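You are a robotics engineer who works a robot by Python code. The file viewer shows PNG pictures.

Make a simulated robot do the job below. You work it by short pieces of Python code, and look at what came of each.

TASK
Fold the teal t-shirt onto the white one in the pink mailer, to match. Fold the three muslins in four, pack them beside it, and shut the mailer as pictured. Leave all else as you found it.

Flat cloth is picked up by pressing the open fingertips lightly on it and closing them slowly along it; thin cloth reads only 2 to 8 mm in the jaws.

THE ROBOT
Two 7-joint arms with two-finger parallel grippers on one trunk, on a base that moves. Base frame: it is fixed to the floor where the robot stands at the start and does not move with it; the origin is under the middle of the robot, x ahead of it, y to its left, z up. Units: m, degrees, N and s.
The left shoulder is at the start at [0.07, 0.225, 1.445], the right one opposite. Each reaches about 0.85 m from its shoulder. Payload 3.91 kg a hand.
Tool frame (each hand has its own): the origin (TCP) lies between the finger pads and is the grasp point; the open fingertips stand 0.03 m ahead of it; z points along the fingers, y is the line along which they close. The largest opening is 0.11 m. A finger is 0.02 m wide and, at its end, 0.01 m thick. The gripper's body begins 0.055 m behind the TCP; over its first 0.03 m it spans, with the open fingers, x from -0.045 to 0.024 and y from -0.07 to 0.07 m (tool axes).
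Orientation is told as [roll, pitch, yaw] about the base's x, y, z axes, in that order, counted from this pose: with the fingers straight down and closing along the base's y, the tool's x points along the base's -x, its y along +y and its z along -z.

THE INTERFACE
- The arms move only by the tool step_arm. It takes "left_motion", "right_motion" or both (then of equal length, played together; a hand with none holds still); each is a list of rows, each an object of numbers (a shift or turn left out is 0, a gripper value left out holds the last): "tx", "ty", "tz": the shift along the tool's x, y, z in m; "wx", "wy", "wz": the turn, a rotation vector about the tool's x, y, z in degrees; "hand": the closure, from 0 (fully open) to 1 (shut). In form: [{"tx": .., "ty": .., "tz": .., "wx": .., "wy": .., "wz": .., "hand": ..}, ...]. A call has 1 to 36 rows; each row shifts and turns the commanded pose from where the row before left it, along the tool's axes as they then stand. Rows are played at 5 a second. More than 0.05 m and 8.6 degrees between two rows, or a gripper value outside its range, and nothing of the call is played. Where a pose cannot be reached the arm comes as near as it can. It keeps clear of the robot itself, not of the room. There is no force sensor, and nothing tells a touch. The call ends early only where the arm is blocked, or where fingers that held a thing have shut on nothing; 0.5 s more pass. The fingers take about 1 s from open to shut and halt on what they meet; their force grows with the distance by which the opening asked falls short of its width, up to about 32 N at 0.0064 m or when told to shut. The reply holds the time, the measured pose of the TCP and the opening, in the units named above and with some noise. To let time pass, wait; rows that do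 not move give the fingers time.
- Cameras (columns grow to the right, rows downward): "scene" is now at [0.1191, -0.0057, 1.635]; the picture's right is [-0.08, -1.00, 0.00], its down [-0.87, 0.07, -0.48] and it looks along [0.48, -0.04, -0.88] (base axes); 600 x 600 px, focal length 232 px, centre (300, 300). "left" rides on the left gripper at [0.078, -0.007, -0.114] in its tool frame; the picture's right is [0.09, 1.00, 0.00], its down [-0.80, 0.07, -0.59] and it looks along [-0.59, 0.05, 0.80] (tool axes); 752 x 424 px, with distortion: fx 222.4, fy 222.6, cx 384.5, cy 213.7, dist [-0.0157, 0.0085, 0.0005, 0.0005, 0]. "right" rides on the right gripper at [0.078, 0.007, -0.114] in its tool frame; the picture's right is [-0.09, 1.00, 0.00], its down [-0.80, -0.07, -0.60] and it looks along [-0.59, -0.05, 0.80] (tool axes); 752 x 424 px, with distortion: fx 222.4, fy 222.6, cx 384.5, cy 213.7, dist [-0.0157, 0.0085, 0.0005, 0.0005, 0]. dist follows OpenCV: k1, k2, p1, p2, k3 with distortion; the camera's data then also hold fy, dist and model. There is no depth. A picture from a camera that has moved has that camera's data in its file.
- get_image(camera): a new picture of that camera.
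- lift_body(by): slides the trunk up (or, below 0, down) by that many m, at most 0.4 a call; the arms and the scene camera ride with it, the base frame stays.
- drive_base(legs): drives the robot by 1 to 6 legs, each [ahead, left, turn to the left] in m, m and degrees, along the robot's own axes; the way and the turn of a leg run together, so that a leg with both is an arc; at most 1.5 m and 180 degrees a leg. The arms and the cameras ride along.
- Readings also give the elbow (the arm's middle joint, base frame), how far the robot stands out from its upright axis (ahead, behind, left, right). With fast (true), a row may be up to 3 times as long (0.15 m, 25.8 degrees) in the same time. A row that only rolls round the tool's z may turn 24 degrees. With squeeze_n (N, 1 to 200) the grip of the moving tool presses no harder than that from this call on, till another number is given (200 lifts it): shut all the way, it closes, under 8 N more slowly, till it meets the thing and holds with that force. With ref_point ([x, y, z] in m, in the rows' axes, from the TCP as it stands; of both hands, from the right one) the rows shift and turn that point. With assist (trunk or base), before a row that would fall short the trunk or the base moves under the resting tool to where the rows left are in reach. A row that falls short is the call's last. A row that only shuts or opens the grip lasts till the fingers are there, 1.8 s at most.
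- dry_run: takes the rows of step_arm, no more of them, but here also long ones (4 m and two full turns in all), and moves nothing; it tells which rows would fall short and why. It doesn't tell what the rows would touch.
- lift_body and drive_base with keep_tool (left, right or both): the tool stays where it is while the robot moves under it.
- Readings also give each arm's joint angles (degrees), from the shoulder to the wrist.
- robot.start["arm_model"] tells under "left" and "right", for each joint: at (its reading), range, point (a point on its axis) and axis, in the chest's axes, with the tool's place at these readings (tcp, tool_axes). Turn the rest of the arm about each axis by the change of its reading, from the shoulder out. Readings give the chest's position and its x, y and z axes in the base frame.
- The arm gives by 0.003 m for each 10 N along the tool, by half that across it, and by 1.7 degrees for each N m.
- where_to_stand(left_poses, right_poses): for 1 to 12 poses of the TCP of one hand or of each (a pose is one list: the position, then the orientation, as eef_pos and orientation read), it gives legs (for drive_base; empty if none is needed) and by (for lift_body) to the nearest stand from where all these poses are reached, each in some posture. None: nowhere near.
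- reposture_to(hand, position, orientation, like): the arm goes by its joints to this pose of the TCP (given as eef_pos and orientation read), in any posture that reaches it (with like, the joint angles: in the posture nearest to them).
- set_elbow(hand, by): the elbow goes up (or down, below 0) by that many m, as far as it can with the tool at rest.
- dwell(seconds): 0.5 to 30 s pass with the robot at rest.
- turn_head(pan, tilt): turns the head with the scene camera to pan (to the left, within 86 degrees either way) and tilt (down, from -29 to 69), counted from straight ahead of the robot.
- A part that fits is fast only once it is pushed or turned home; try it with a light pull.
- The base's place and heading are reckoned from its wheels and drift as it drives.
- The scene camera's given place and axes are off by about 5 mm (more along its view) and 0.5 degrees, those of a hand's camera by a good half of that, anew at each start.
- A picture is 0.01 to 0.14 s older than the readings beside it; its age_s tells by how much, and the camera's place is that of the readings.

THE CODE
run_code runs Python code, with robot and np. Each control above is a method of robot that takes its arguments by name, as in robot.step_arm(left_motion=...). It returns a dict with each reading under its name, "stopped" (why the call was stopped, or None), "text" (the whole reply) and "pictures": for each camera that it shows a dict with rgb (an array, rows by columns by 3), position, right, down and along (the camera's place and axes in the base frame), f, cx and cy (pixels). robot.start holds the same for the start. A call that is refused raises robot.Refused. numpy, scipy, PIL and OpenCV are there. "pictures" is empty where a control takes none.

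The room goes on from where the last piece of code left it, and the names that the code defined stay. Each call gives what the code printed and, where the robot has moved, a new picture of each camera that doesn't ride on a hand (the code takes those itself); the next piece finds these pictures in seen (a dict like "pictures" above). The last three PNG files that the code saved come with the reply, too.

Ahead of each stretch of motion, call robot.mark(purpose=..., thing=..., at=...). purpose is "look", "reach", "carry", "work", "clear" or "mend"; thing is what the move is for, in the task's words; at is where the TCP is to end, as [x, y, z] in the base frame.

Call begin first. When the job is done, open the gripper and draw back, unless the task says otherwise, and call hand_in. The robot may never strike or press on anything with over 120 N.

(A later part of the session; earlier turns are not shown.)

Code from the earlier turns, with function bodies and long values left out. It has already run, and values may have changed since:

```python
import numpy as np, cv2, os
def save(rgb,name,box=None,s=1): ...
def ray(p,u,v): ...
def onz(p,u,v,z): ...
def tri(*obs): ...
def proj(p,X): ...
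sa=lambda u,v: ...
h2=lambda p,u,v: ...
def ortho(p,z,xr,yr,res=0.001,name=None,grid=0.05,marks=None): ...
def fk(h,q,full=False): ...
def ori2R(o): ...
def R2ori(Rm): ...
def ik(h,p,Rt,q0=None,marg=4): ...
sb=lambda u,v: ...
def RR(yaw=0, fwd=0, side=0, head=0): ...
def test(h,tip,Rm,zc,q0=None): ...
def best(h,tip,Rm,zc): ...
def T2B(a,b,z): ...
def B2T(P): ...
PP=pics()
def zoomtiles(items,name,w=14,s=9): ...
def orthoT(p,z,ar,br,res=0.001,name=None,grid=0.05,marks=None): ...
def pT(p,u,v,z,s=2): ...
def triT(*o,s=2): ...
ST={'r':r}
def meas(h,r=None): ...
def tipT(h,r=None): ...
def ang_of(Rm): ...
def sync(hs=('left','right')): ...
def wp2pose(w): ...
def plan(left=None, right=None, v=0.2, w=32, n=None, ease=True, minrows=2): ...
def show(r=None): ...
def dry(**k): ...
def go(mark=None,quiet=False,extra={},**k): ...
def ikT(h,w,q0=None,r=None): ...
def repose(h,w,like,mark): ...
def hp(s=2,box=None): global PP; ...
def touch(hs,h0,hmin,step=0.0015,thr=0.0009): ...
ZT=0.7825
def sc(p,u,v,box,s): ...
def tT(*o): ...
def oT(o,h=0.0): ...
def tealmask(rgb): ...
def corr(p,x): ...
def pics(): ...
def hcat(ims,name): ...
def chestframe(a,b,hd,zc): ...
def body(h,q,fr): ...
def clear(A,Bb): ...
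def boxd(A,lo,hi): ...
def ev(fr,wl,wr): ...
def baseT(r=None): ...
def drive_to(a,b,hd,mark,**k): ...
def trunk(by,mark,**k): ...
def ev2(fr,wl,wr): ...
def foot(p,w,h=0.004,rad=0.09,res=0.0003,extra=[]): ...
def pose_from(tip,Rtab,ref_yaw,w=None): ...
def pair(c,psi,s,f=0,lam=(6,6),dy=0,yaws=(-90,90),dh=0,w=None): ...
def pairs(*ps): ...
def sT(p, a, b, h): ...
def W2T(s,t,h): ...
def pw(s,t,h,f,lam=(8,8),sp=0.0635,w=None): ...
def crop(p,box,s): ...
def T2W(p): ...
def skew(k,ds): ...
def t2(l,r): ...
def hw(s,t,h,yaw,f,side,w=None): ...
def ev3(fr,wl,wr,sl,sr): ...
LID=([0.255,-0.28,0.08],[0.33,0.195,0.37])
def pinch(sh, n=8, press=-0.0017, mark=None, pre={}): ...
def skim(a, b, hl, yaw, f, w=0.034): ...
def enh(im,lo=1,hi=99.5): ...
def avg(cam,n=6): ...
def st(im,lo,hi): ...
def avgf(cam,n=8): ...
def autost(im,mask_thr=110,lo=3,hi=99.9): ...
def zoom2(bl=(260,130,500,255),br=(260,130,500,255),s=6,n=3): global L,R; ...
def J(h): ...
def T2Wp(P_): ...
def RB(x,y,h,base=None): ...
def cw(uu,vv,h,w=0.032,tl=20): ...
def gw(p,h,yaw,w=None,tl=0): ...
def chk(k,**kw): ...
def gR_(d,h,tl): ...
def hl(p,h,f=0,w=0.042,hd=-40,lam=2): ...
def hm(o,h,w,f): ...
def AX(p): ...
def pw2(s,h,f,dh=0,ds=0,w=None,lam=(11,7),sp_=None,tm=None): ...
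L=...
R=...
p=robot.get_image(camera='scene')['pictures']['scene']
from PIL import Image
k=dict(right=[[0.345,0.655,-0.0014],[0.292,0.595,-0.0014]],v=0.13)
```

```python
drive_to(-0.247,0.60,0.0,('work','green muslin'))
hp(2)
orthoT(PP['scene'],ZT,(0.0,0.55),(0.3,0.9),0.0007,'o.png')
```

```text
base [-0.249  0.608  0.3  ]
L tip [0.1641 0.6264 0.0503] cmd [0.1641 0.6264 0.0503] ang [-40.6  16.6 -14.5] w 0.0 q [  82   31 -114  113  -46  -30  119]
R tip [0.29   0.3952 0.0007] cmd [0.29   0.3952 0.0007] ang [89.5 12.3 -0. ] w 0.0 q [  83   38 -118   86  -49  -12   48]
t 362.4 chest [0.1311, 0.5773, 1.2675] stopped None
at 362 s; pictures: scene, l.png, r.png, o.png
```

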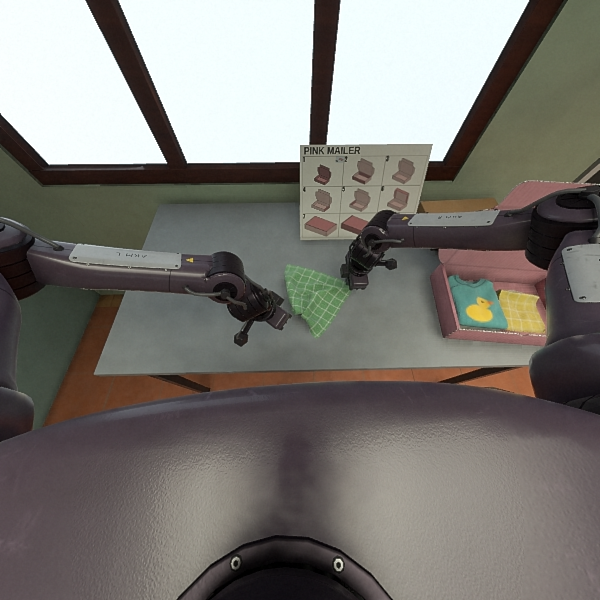

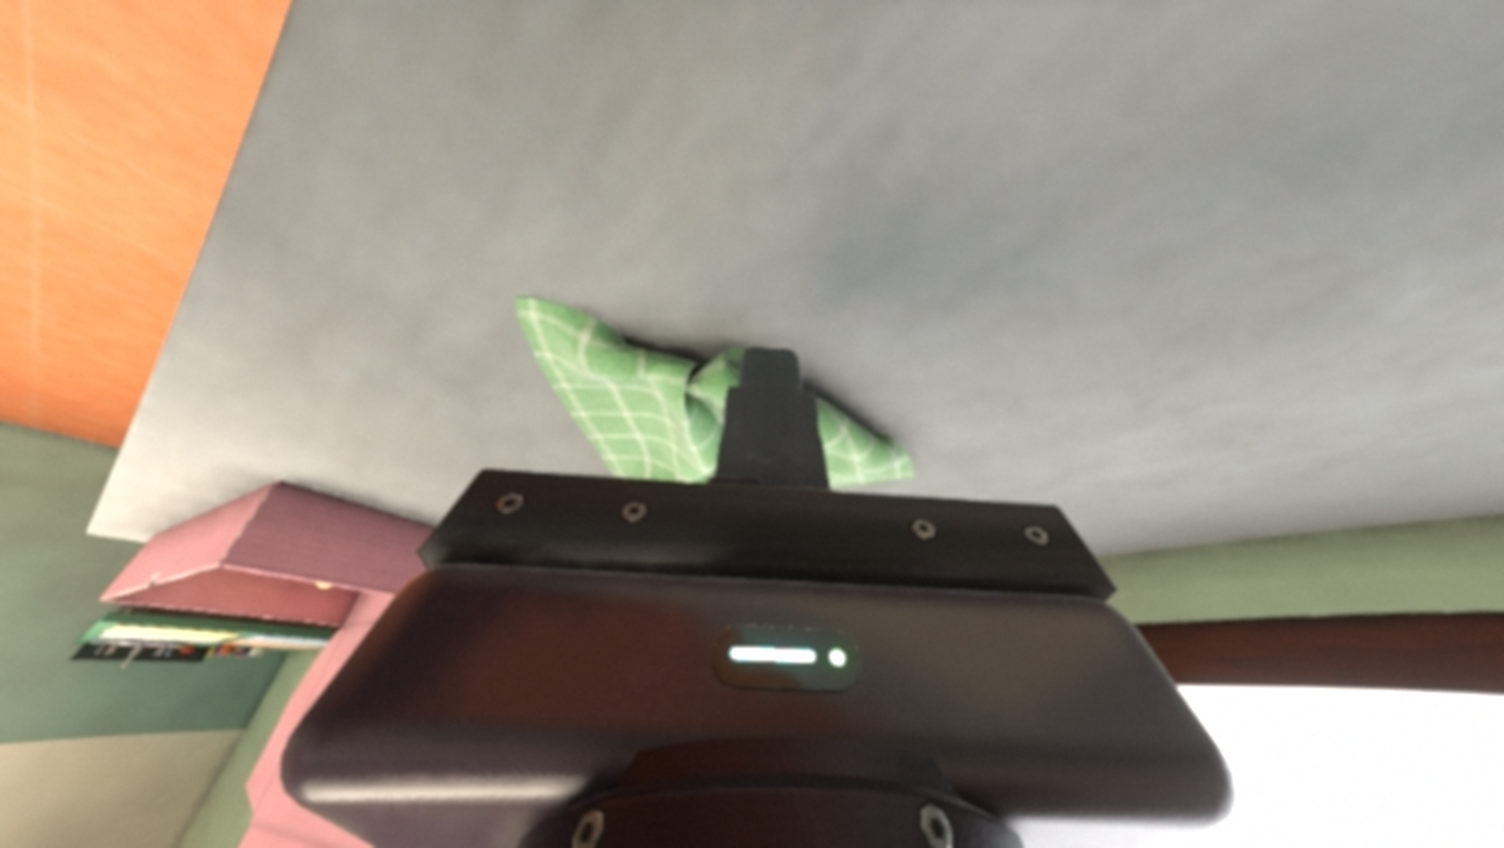

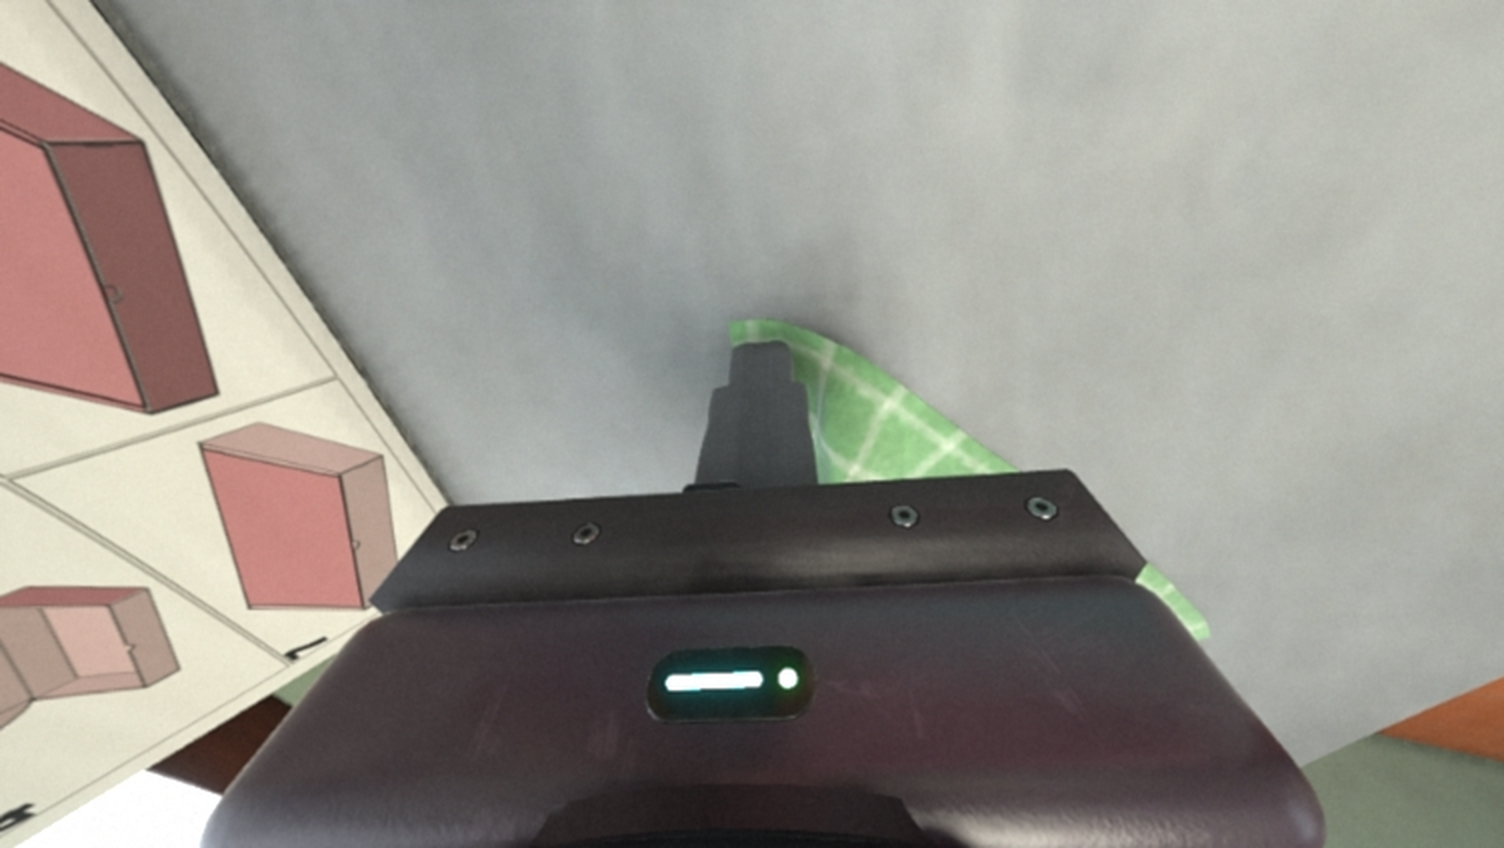

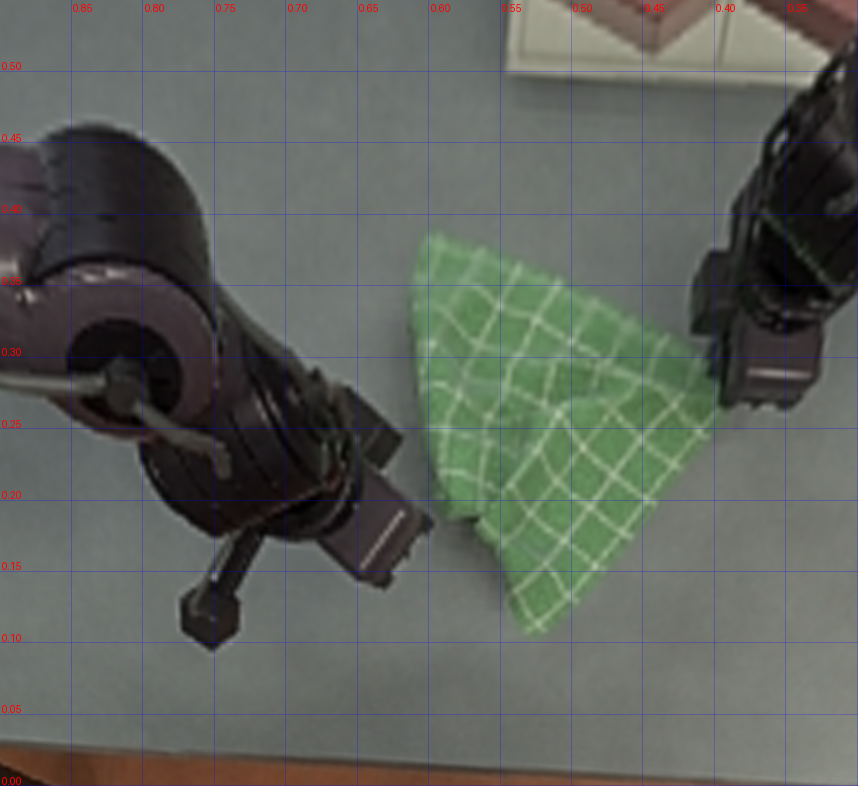

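```python
zoom2((230,120,470,260),(320,130,620,330),5,4)
orthoT(L,ZT+0.002,(0.05,0.42),(0.36,0.68),0.0004,'o.png',0.02)
print('C1',oT(h2(L,517,297),0.002),'C2',oT(h2(R,731,321),0.002),oT(h2(R,1209,637),0.002),'C3',oT(h2(L,913,474),0.002))
```

```text
C1 [0.1027 0.5269 0.002 ] C2 [0.3013 0.3776 0.002 ] [0.1024 0.526  0.002 ] C3 [0.3753 0.5998 0.002 ]
at 362 s; pictures: l.png, r.png, o.png
```

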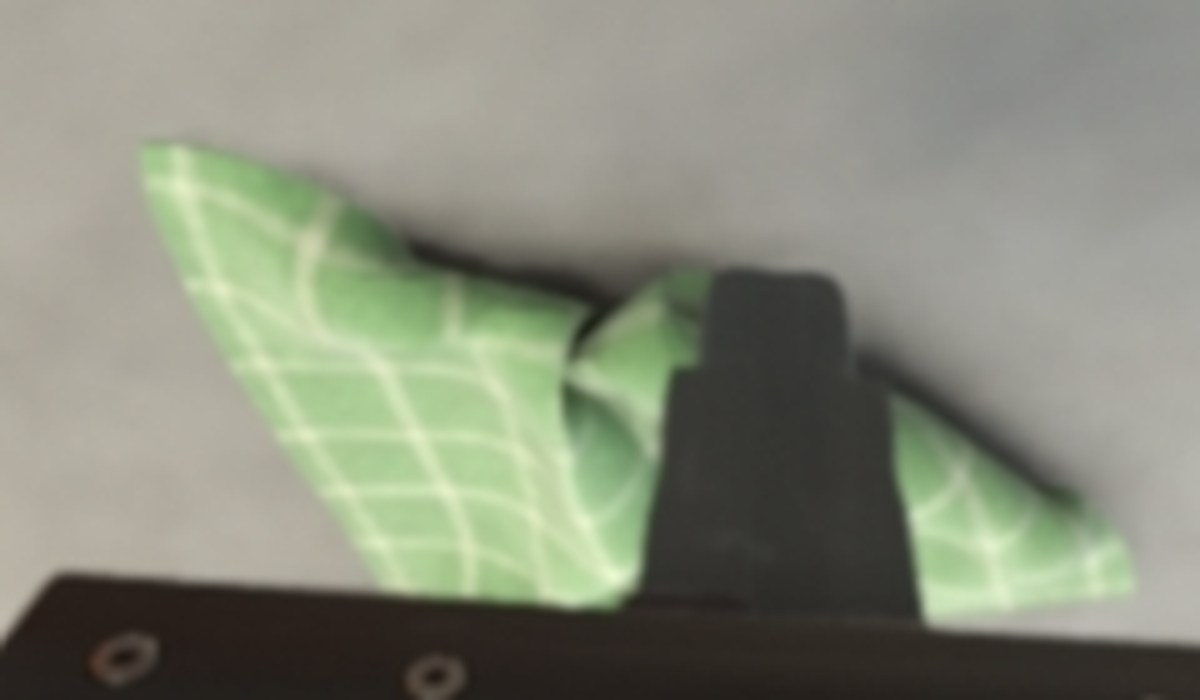

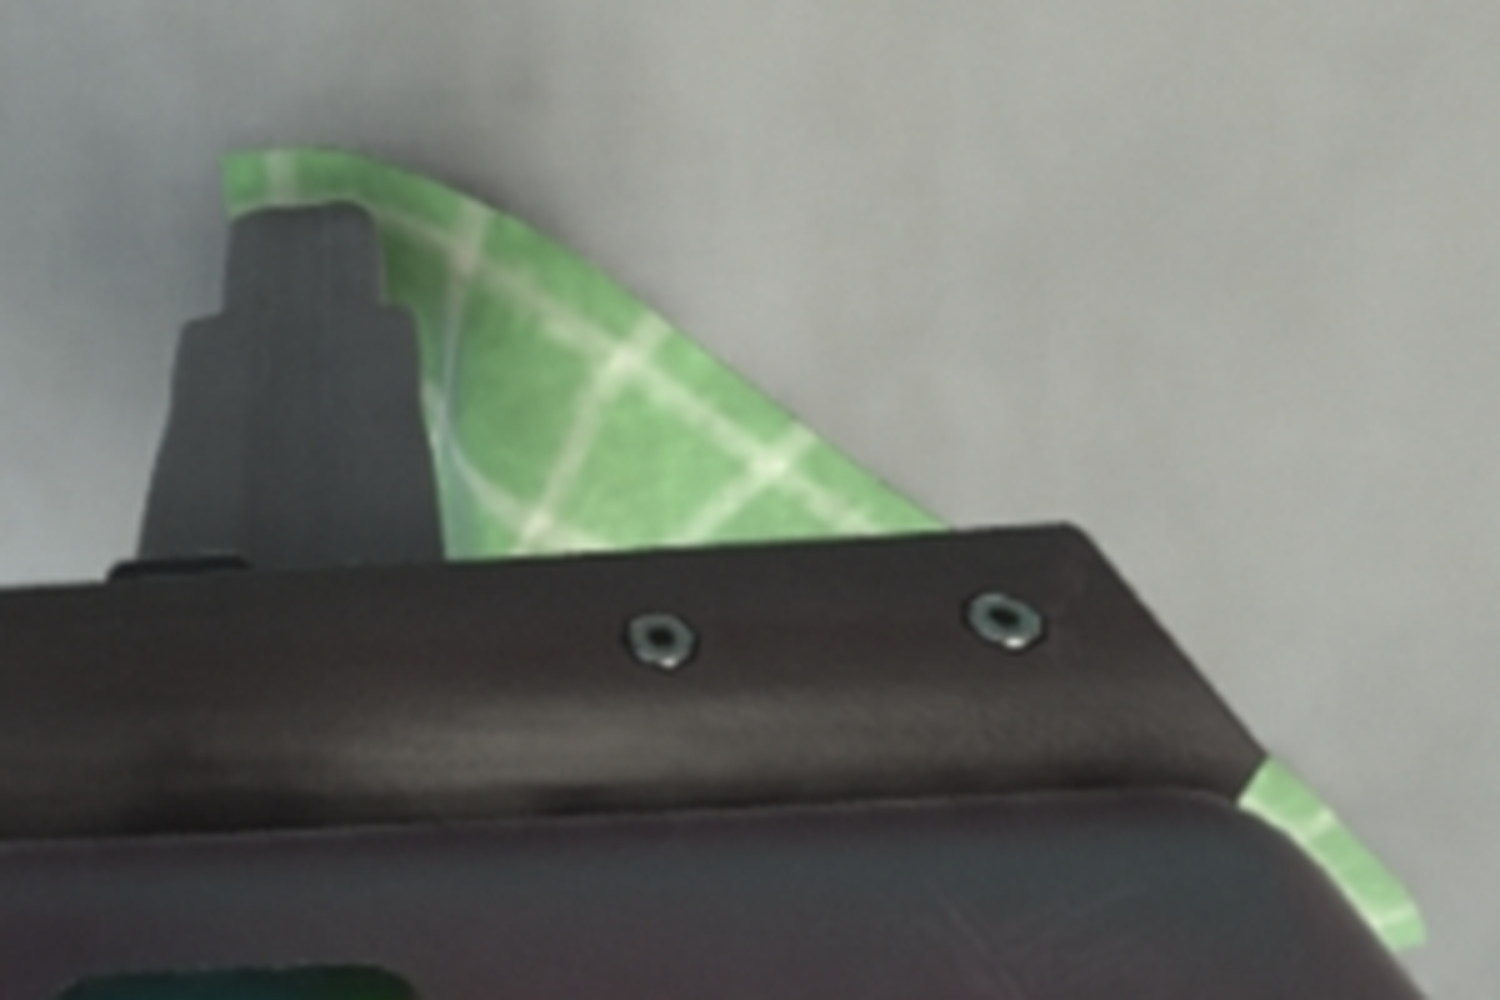

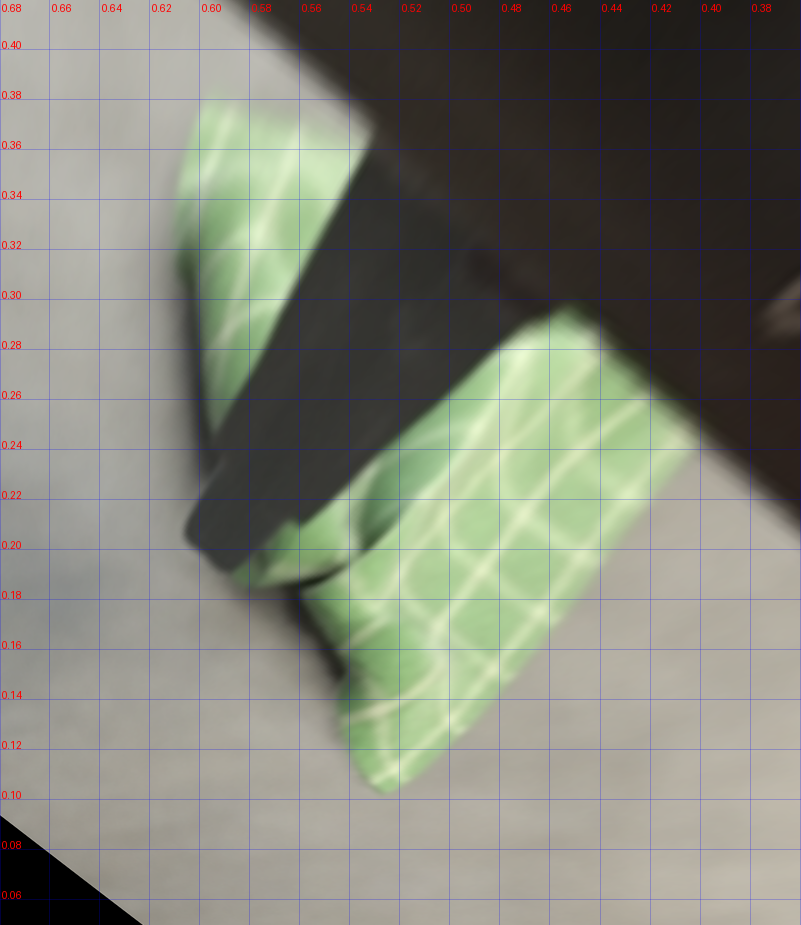

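```python
PL=(0.134,0.527); PR=(0.2875,0.406)
k=dict(left=[gw((0.15,0.575),0.05,-20,0.03,12),gw(PL,0.026,-2,0.044,5)],right=[gw((0.289,0.399),0.012,96,0.012,6),gw(PR,0.014,104,0.042,5)],v=0.16,w=36)
chk(k)
assert 'every row' in dry(**k)['text']
go(**k,mark=('reach','green muslin','left'))
zoom2(s=6)
```

```text
min clear 0.075 lid 0.085 (1, 0, 0.075, [66, 0, -95, 82, -80, -28, 168], [86, 31, -120, 73, -56, 9, 31])
rows 8 every row is in reach
L tip [0.1346 0.5277 0.0253] cmd [0.134 0.527 0.026] ang [-1.9  5.  -0.1] w 0.0421 q [  72   -1 -102   84  -76  -22  172]
R tip [0.2882 0.4052 0.0139] cmd [0.2875 0.406  0.014 ] ang [104.3  -1.3   4.7] w 0.0417 q [  85   31 -119   74  -56    9   31]
t 365.1 chest [0.1321, 0.5765, 1.2678] stopped None
at 365 s; pictures: scene, l.png, r.png
```

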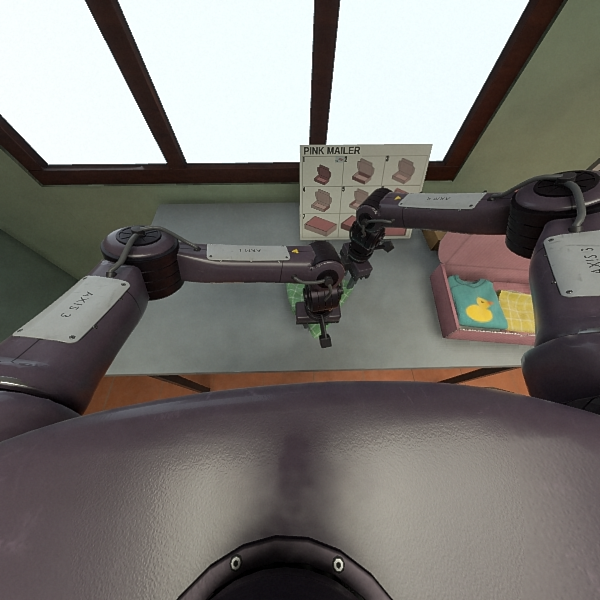

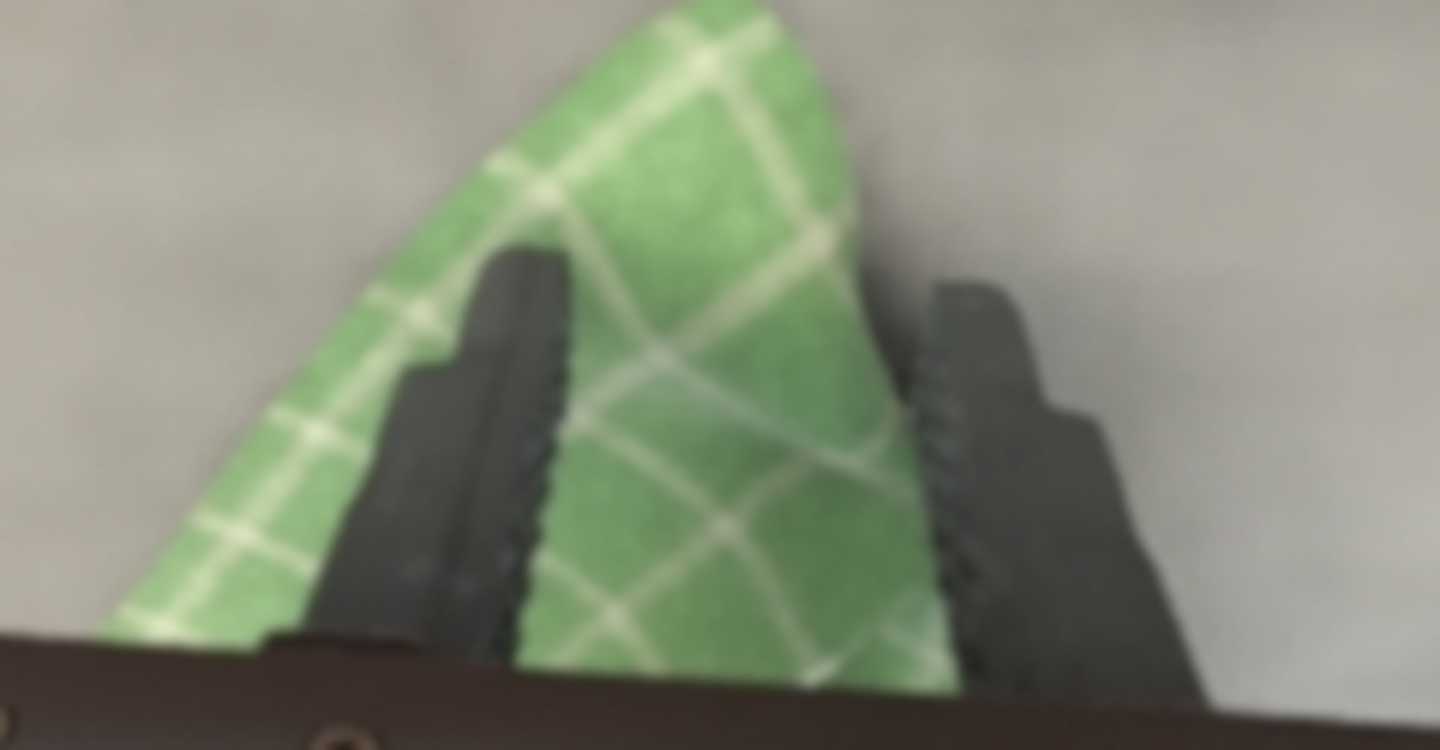

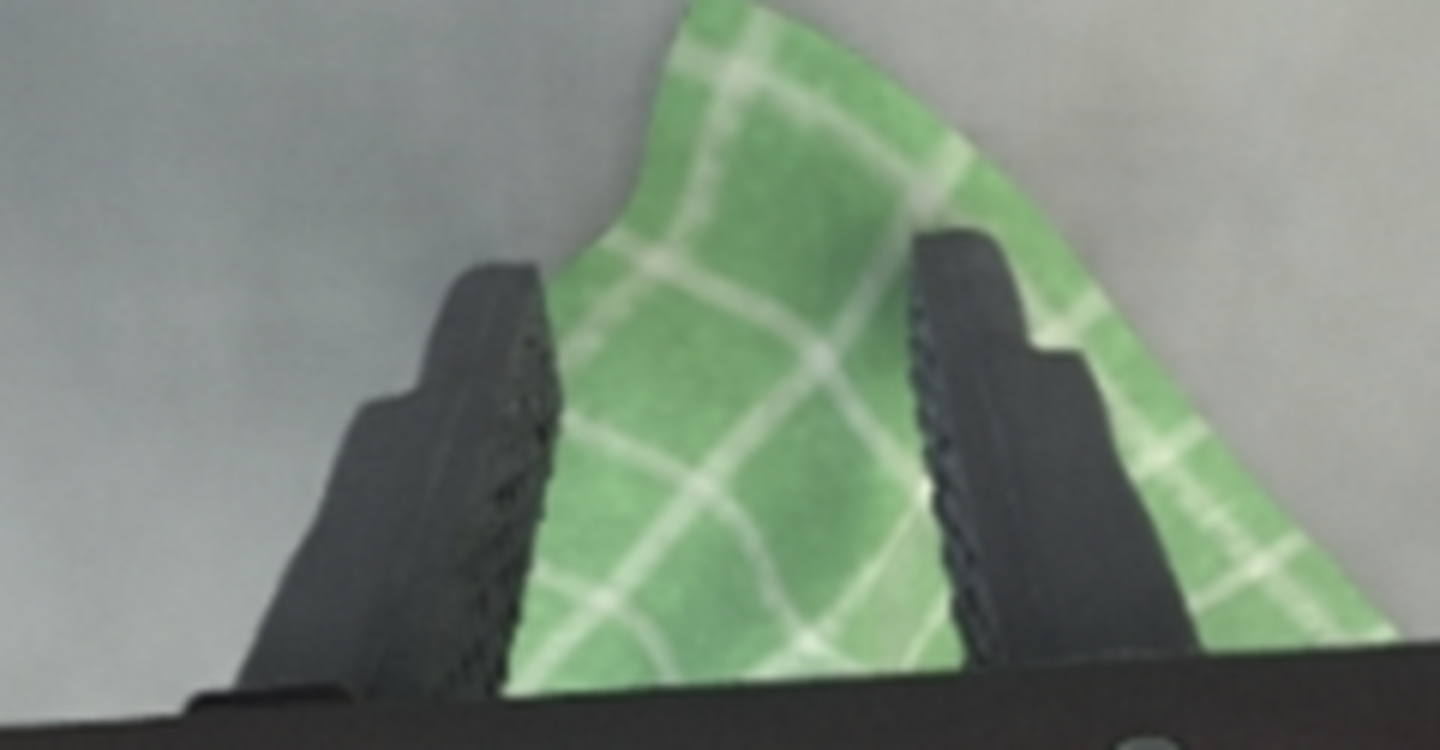

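```python
B=(260,130,500,255)
for nm,P,pts in (('L',L,[(706,62,0.003),(545,195,0.002),(820,243,0.011),(662,355,0.004),(420,315,0.002)]),('R',R,[(738,77,0.002),(660,260,0.005),(925,195,0.003),(820,358,0.007),(703,487,0.003),(1060,335,0.002)])):
    for u,v,h in pts: print(nm,oT(sc(P,u,v,B,6),h))
print([j['range'] for j in robot.start['arm_model']['left']['joints']] if 'joints' in robot.start['arm_model']['left'] else robot.start['arm_model']['left'])
```

```text
L [0.1115 0.5212 0.003 ]
L [0.1315 0.5004 0.002 ]
L [0.1313 0.5368 0.011 ]
L [0.155  0.5164 0.004 ]
L [0.1515 0.4817 0.002 ]
R [0.2932 0.3806 0.002 ]
R [0.2994 0.4044 0.005 ]
R [0.2684 0.3915 0.003 ]
R [0.2771 0.4146 0.007 ]
R [0.2887 0.4423 0.003 ]
R [0.2451 0.4094 0.002 ]
{'at': [10.49, -8.13, 16.4, 89.48, -55.51, -102.86, 40.1], 'range': [[-66.0, 170.0], [-23.0, 147.0], [-147.0, 147.0], [2.0, 144.0], [-84.0, 84.0], [-115.0, 115.0], [-172.0, 172.0]], 'point': [[0.068, 0.155, 0.0001], [0.068, 0.225, 0.0001], [0.0843, 0.2123, -0.0875], [0.1415, 0.1882, -0.2891], [0.4162, 0.2646, -0.2722], [0.4723, 0.2177, -0.2553], [0.4724, 0.2176, -0.3103]], 'axis': [[0.0, -1.0, 0.0], [0.983, 0.0, 0.1834], [-0.1816, 0.1415, 0.9731], [0.2527, -0.9497, 0.1852], [-0.1729, 0.144, 0.9744], [-0.6415, -0.7671, -0.0004], [-0.0022, 0.0013, 1.0]], 'slides': [False, False, False, False, False, False, False], 'tcp': [0.4727, 0.2175, -0.4453], 'tool_axes': [[-1.0, -0.0034, -0.0022], [-0.0034, 1.0, -0.0013], [0.0022, -0.0013, -1.0]]}
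at 365 s; pictures: none, as the robot has not moved
```

```python
PL=(0.1325,0.521); PR=(0.2848,0.4005)
k=dict(left=[gw(PL,0.010,-7,0.042,3),gw(PL,-0.0026,-7,0.042,2)],right=[gw(PR,0.008,112,0.042,3),gw(PR,-0.0026,113,0.042,2)],n=4)
assert 'every row' in dry(**k)['text']
go(**k,mark=('reach','green muslin','left'))
zoom2(s=5)
```

```text
rows 4 every row is in reach
L tip [ 0.1333  0.5209 -0.0006] cmd [ 0.1325  0.521  -0.0026] ang [-6.8  2.  -0.2] w 0.0421 q [  70   -3 -104   77  -72  -19  162]
R tip [ 0.2855  0.4002 -0.001 ] cmd [ 0.2848  0.4005 -0.0026] ang [112.9  -0.6   1.9] w 0.0413 q [  85   29 -122   73  -55    7   24]
t 366.3 chest [0.1312, 0.5768, 1.2681] stopped None
at 366 s; pictures: scene, l.png, r.png
```

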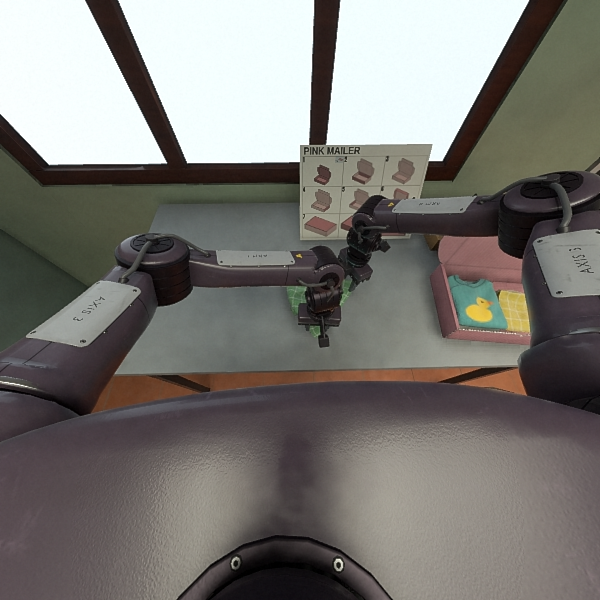

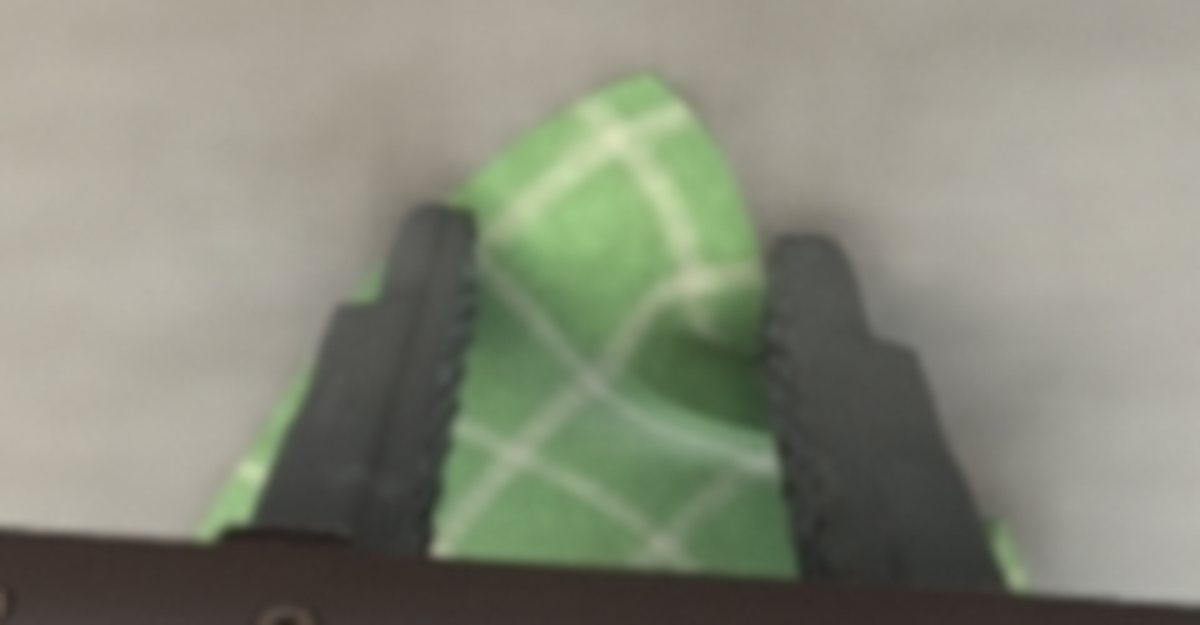

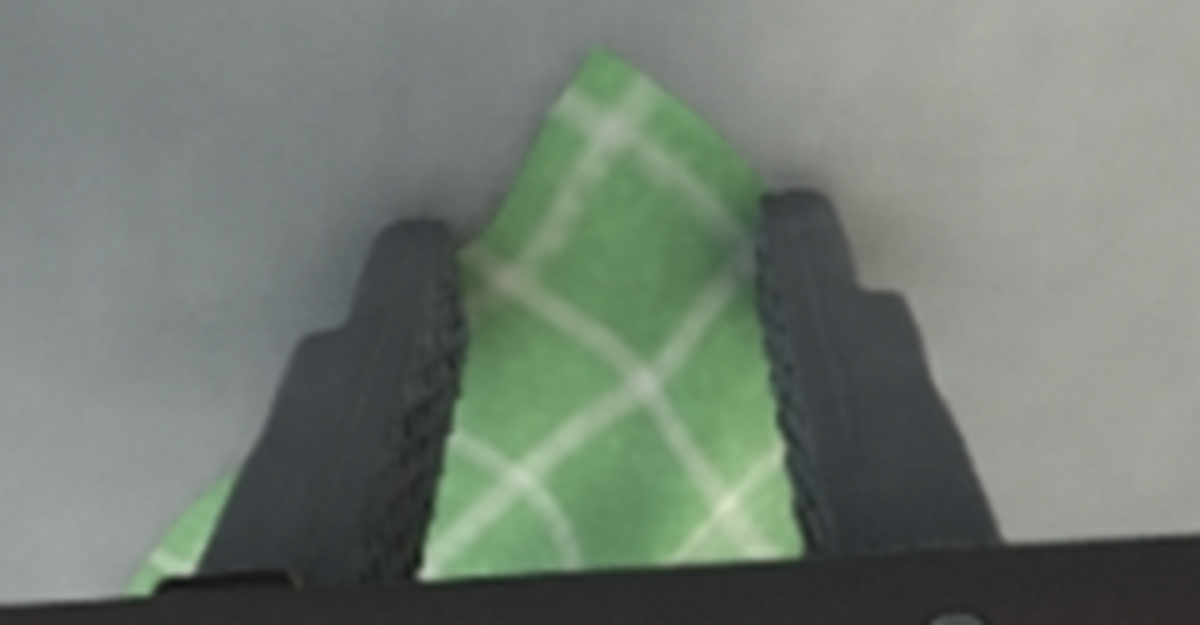

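```python
go(left=[None,None,None,None,None,None,0.0],right=[None,None,None,None,None,None,0.0],n=5,ease=False,mark=('reach','green muslin','left'))
zoom2(s=5)
```

```text
L tip [ 0.1341  0.5199 -0.0006] cmd [ 0.1325  0.521  -0.0026] ang [-7.1  2.3 -0.5] w 0.0086 q [  70   -3 -104   77  -72  -19  162]
R tip [ 0.2841  0.4013 -0.0009] cmd [ 0.2848  0.4005 -0.0026] ang [113.3  -0.9   2. ] w 0.002 q [  85   29 -121   73  -55    7   24]
t 373.9 chest [0.1312, 0.5765, 1.2678] stopped None
at 374 s; pictures: scene, l.png, r.png
```

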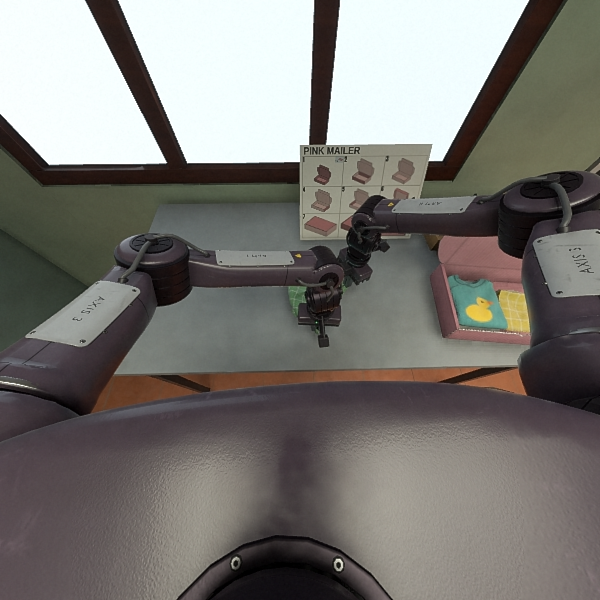

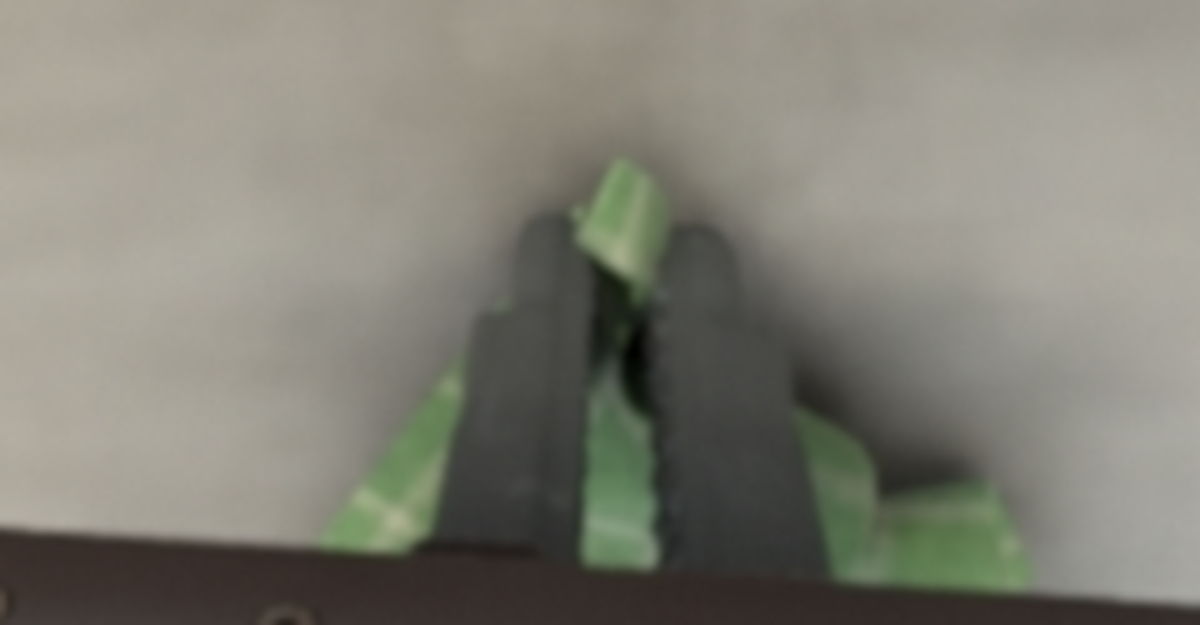

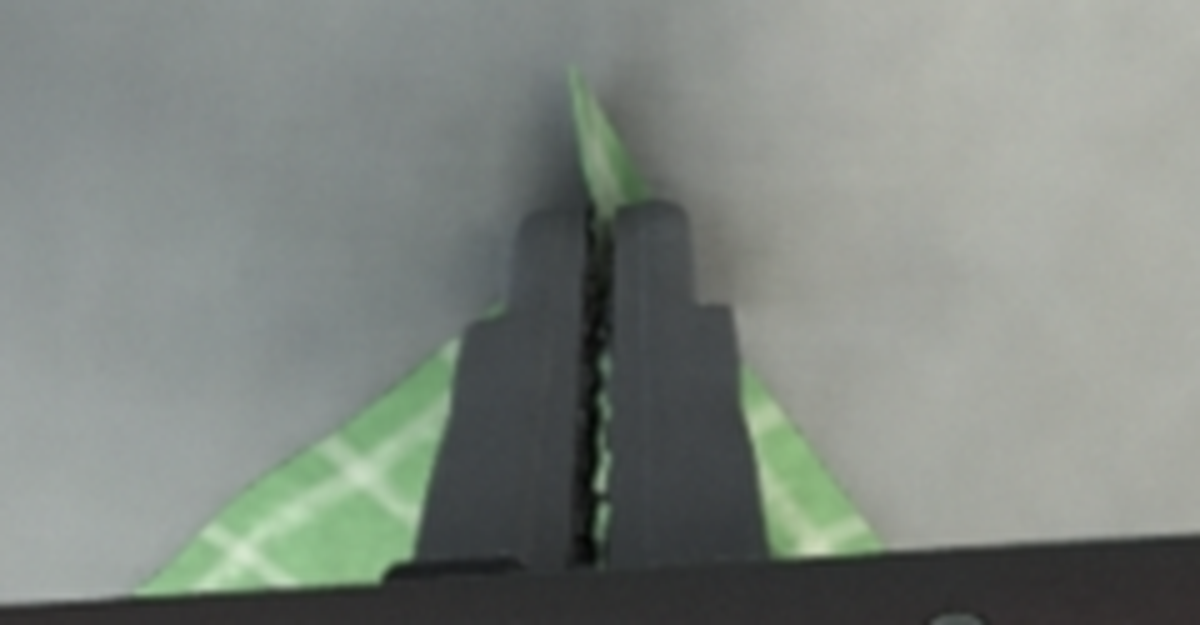

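```python
u50=np.array([np.cos(np.radians(50)),np.sin(np.radians(50)),0])
E0=np.array([0.215,0.55,0])
def ps(d,h,f=0,s=0.097,dl=24,lam=(8,8),w=None,psi=140): return pair(E0+d*u50+[0,0,h],psi,s,f,lam,yaws=(-90+dl,90-dl),w=w)
p1=pair((0.209,0.465,0.05),141.5,0.096,2,(3,3),yaws=(-61,62))
p2=pair((0.212,0.50,0.17),141,0.097,4,(7,7),yaws=(-64,64))
p3=ps(-0.005,0.262,6,0.099,lam=(10,10))
k=pairs(p1,p2,p3); print(np.round(np.array(p3)[:,:6].astype(float),3))
chk(k); d=dry(**k,v=0.2)
k2=pairs(p1,p2,p3,ps(0.05,0.19,4),ps(0.13,0.115,0),ps(0.08,0.09),ps(0.02,0.02))
chk(k2); d=dry(**k2,v=0.2)
```

```text
[[  0.136   0.61    0.262 -16.336  11.496  -1.877]
 [  0.288   0.483   0.262 116.901  -3.905  10.981]]
min clear 0.075 lid 0.107 (18, 0, 0.114, [110, 20, -96, 118, -80, 7, 168], [111, 30, -109, 84, -76, 28, 28])
rows 9 left hand would fall short: row 6, 7 (row 6: joint 5, 7 at its end (1 is at the shoulder); short by 0.035 m and 2.0 degrees; another posture of the arm reaches the last pose; with assist the robot looks for a place from which the rows are in reach)
min clear 0.075 lid 0.103 (0, 0, 0.105, [82, 19, -115, 101, -58, -18, 152], [90, 9, -133, 62, -49, 27, 34])
rows 17 left hand would fall short: row 5, 6 (row 5: joint 5, 7 at its end (1 is at the shoulder); short by 0.011 m and 1.0 degrees; another posture of the arm reaches the last pose; with assist the robot looks for a place from which the rows are in reach)
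at 374 s; pictures: scene
```

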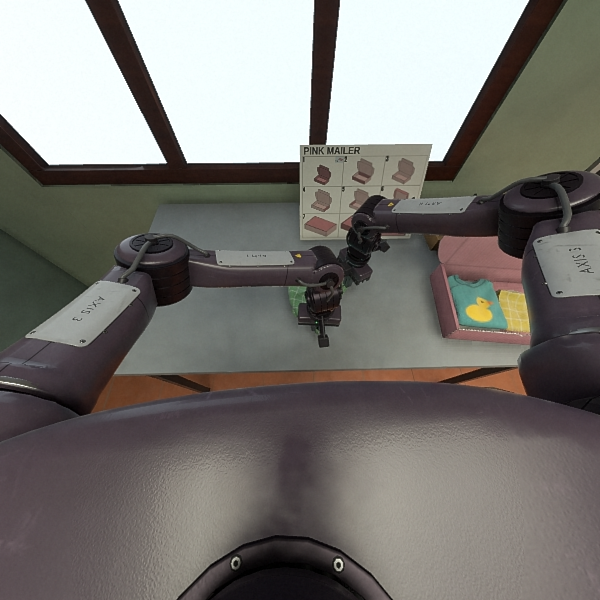

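```python
def ps(d,h,f=0,s=0.097,dl=(4,14),lam=(8,8),w=None,psi=140): return pair(E0+d*u50+[0,0,h],psi,s,f,lam,yaws=(-90+dl[0],90-dl[1]),w=w)
p1=pair((0.212,0.472,0.04),141.5,0.096,0,(7,3),yaws=(-68,64))
p2=pair((0.216,0.51,0.15),141,0.097,0,(16,9),yaws=(-80,70))
p3=ps(0.0,0.262,0,0.099,lam=(23,14))
k=pairs(p1,p2,p3); print(np.round(np.array(p3)[:,:6].astype(float),3))
chk(k); d=dry(**k,v=0.2)
k2=pairs(p1,p2,p3,ps(0.05,0.19,4,lam=(18,10)),ps(0.13,0.115,0,lam=(12,8)),ps(0.08,0.09),ps(0.02,0.02))
chk(k2); d=dry(**k2,v=0.2)
```

```text
[[  0.139   0.614   0.262 -33.682  18.013 -14.546]
 [  0.291   0.486   0.262 126.848 -10.813   8.946]]
min clear 0.078 lid 0.108 (0, 0, 0.171, [98, 32, -86, 130, -80, -9, 152], [112, 21, -116, 72, -80, 38, 13])
rows 9 every row is in reach
min clear 0.078 lid 0.108 (0, 0, 0.118, [74, 22, -106, 100, -64, -22, 128], [89, 10, -131, 61, -52, 26, 22])
rows 18 every row is in reach
at 374 s; pictures: scene
```

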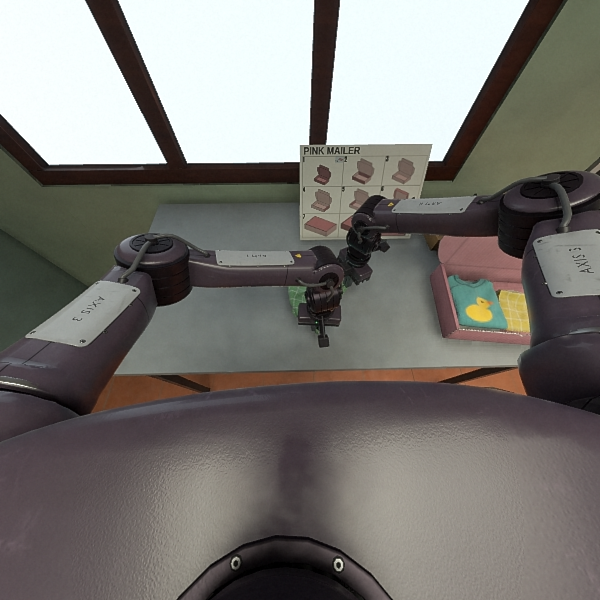

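```python
p1=pair((0.212,0.472,0.04),141.5,0.095,0,(7,3),yaws=(-68,64))
p2=pair((0.216,0.51,0.15),141,0.095,0,(16,9),yaws=(-80,70))
p3=ps(0.0,0.262,0,0.095,lam=(23,14))
k=pairs(p1,p2,p3)
assert 'every row' in dry(**k,v=0.18)['text']
go(**k,v=0.18,mark=('work','green muslin','left'))
hp(2); save(PP['scene']['rgb'],'s.png',(200,170,440,380),5)
```

```text
rows 10 every row is in reach
L tip [0.1424 0.612  0.2614] cmd [0.1422 0.6111 0.262 ] ang [-33.8  18.2 -14.6] w 0.0023 q [108  31 -96 131 -71  -6 154]
R tip [0.2869 0.4891 0.2619] cmd [0.2878 0.4889 0.262 ] ang [126.8 -10.7   9.1] w 0.002 q [ 116   21 -122   77  -73   42   18]
t 377.0 chest [0.1318, 0.5774, 1.2675] stopped None
at 377 s; pictures: scene, l.png, r.png, s.png
```

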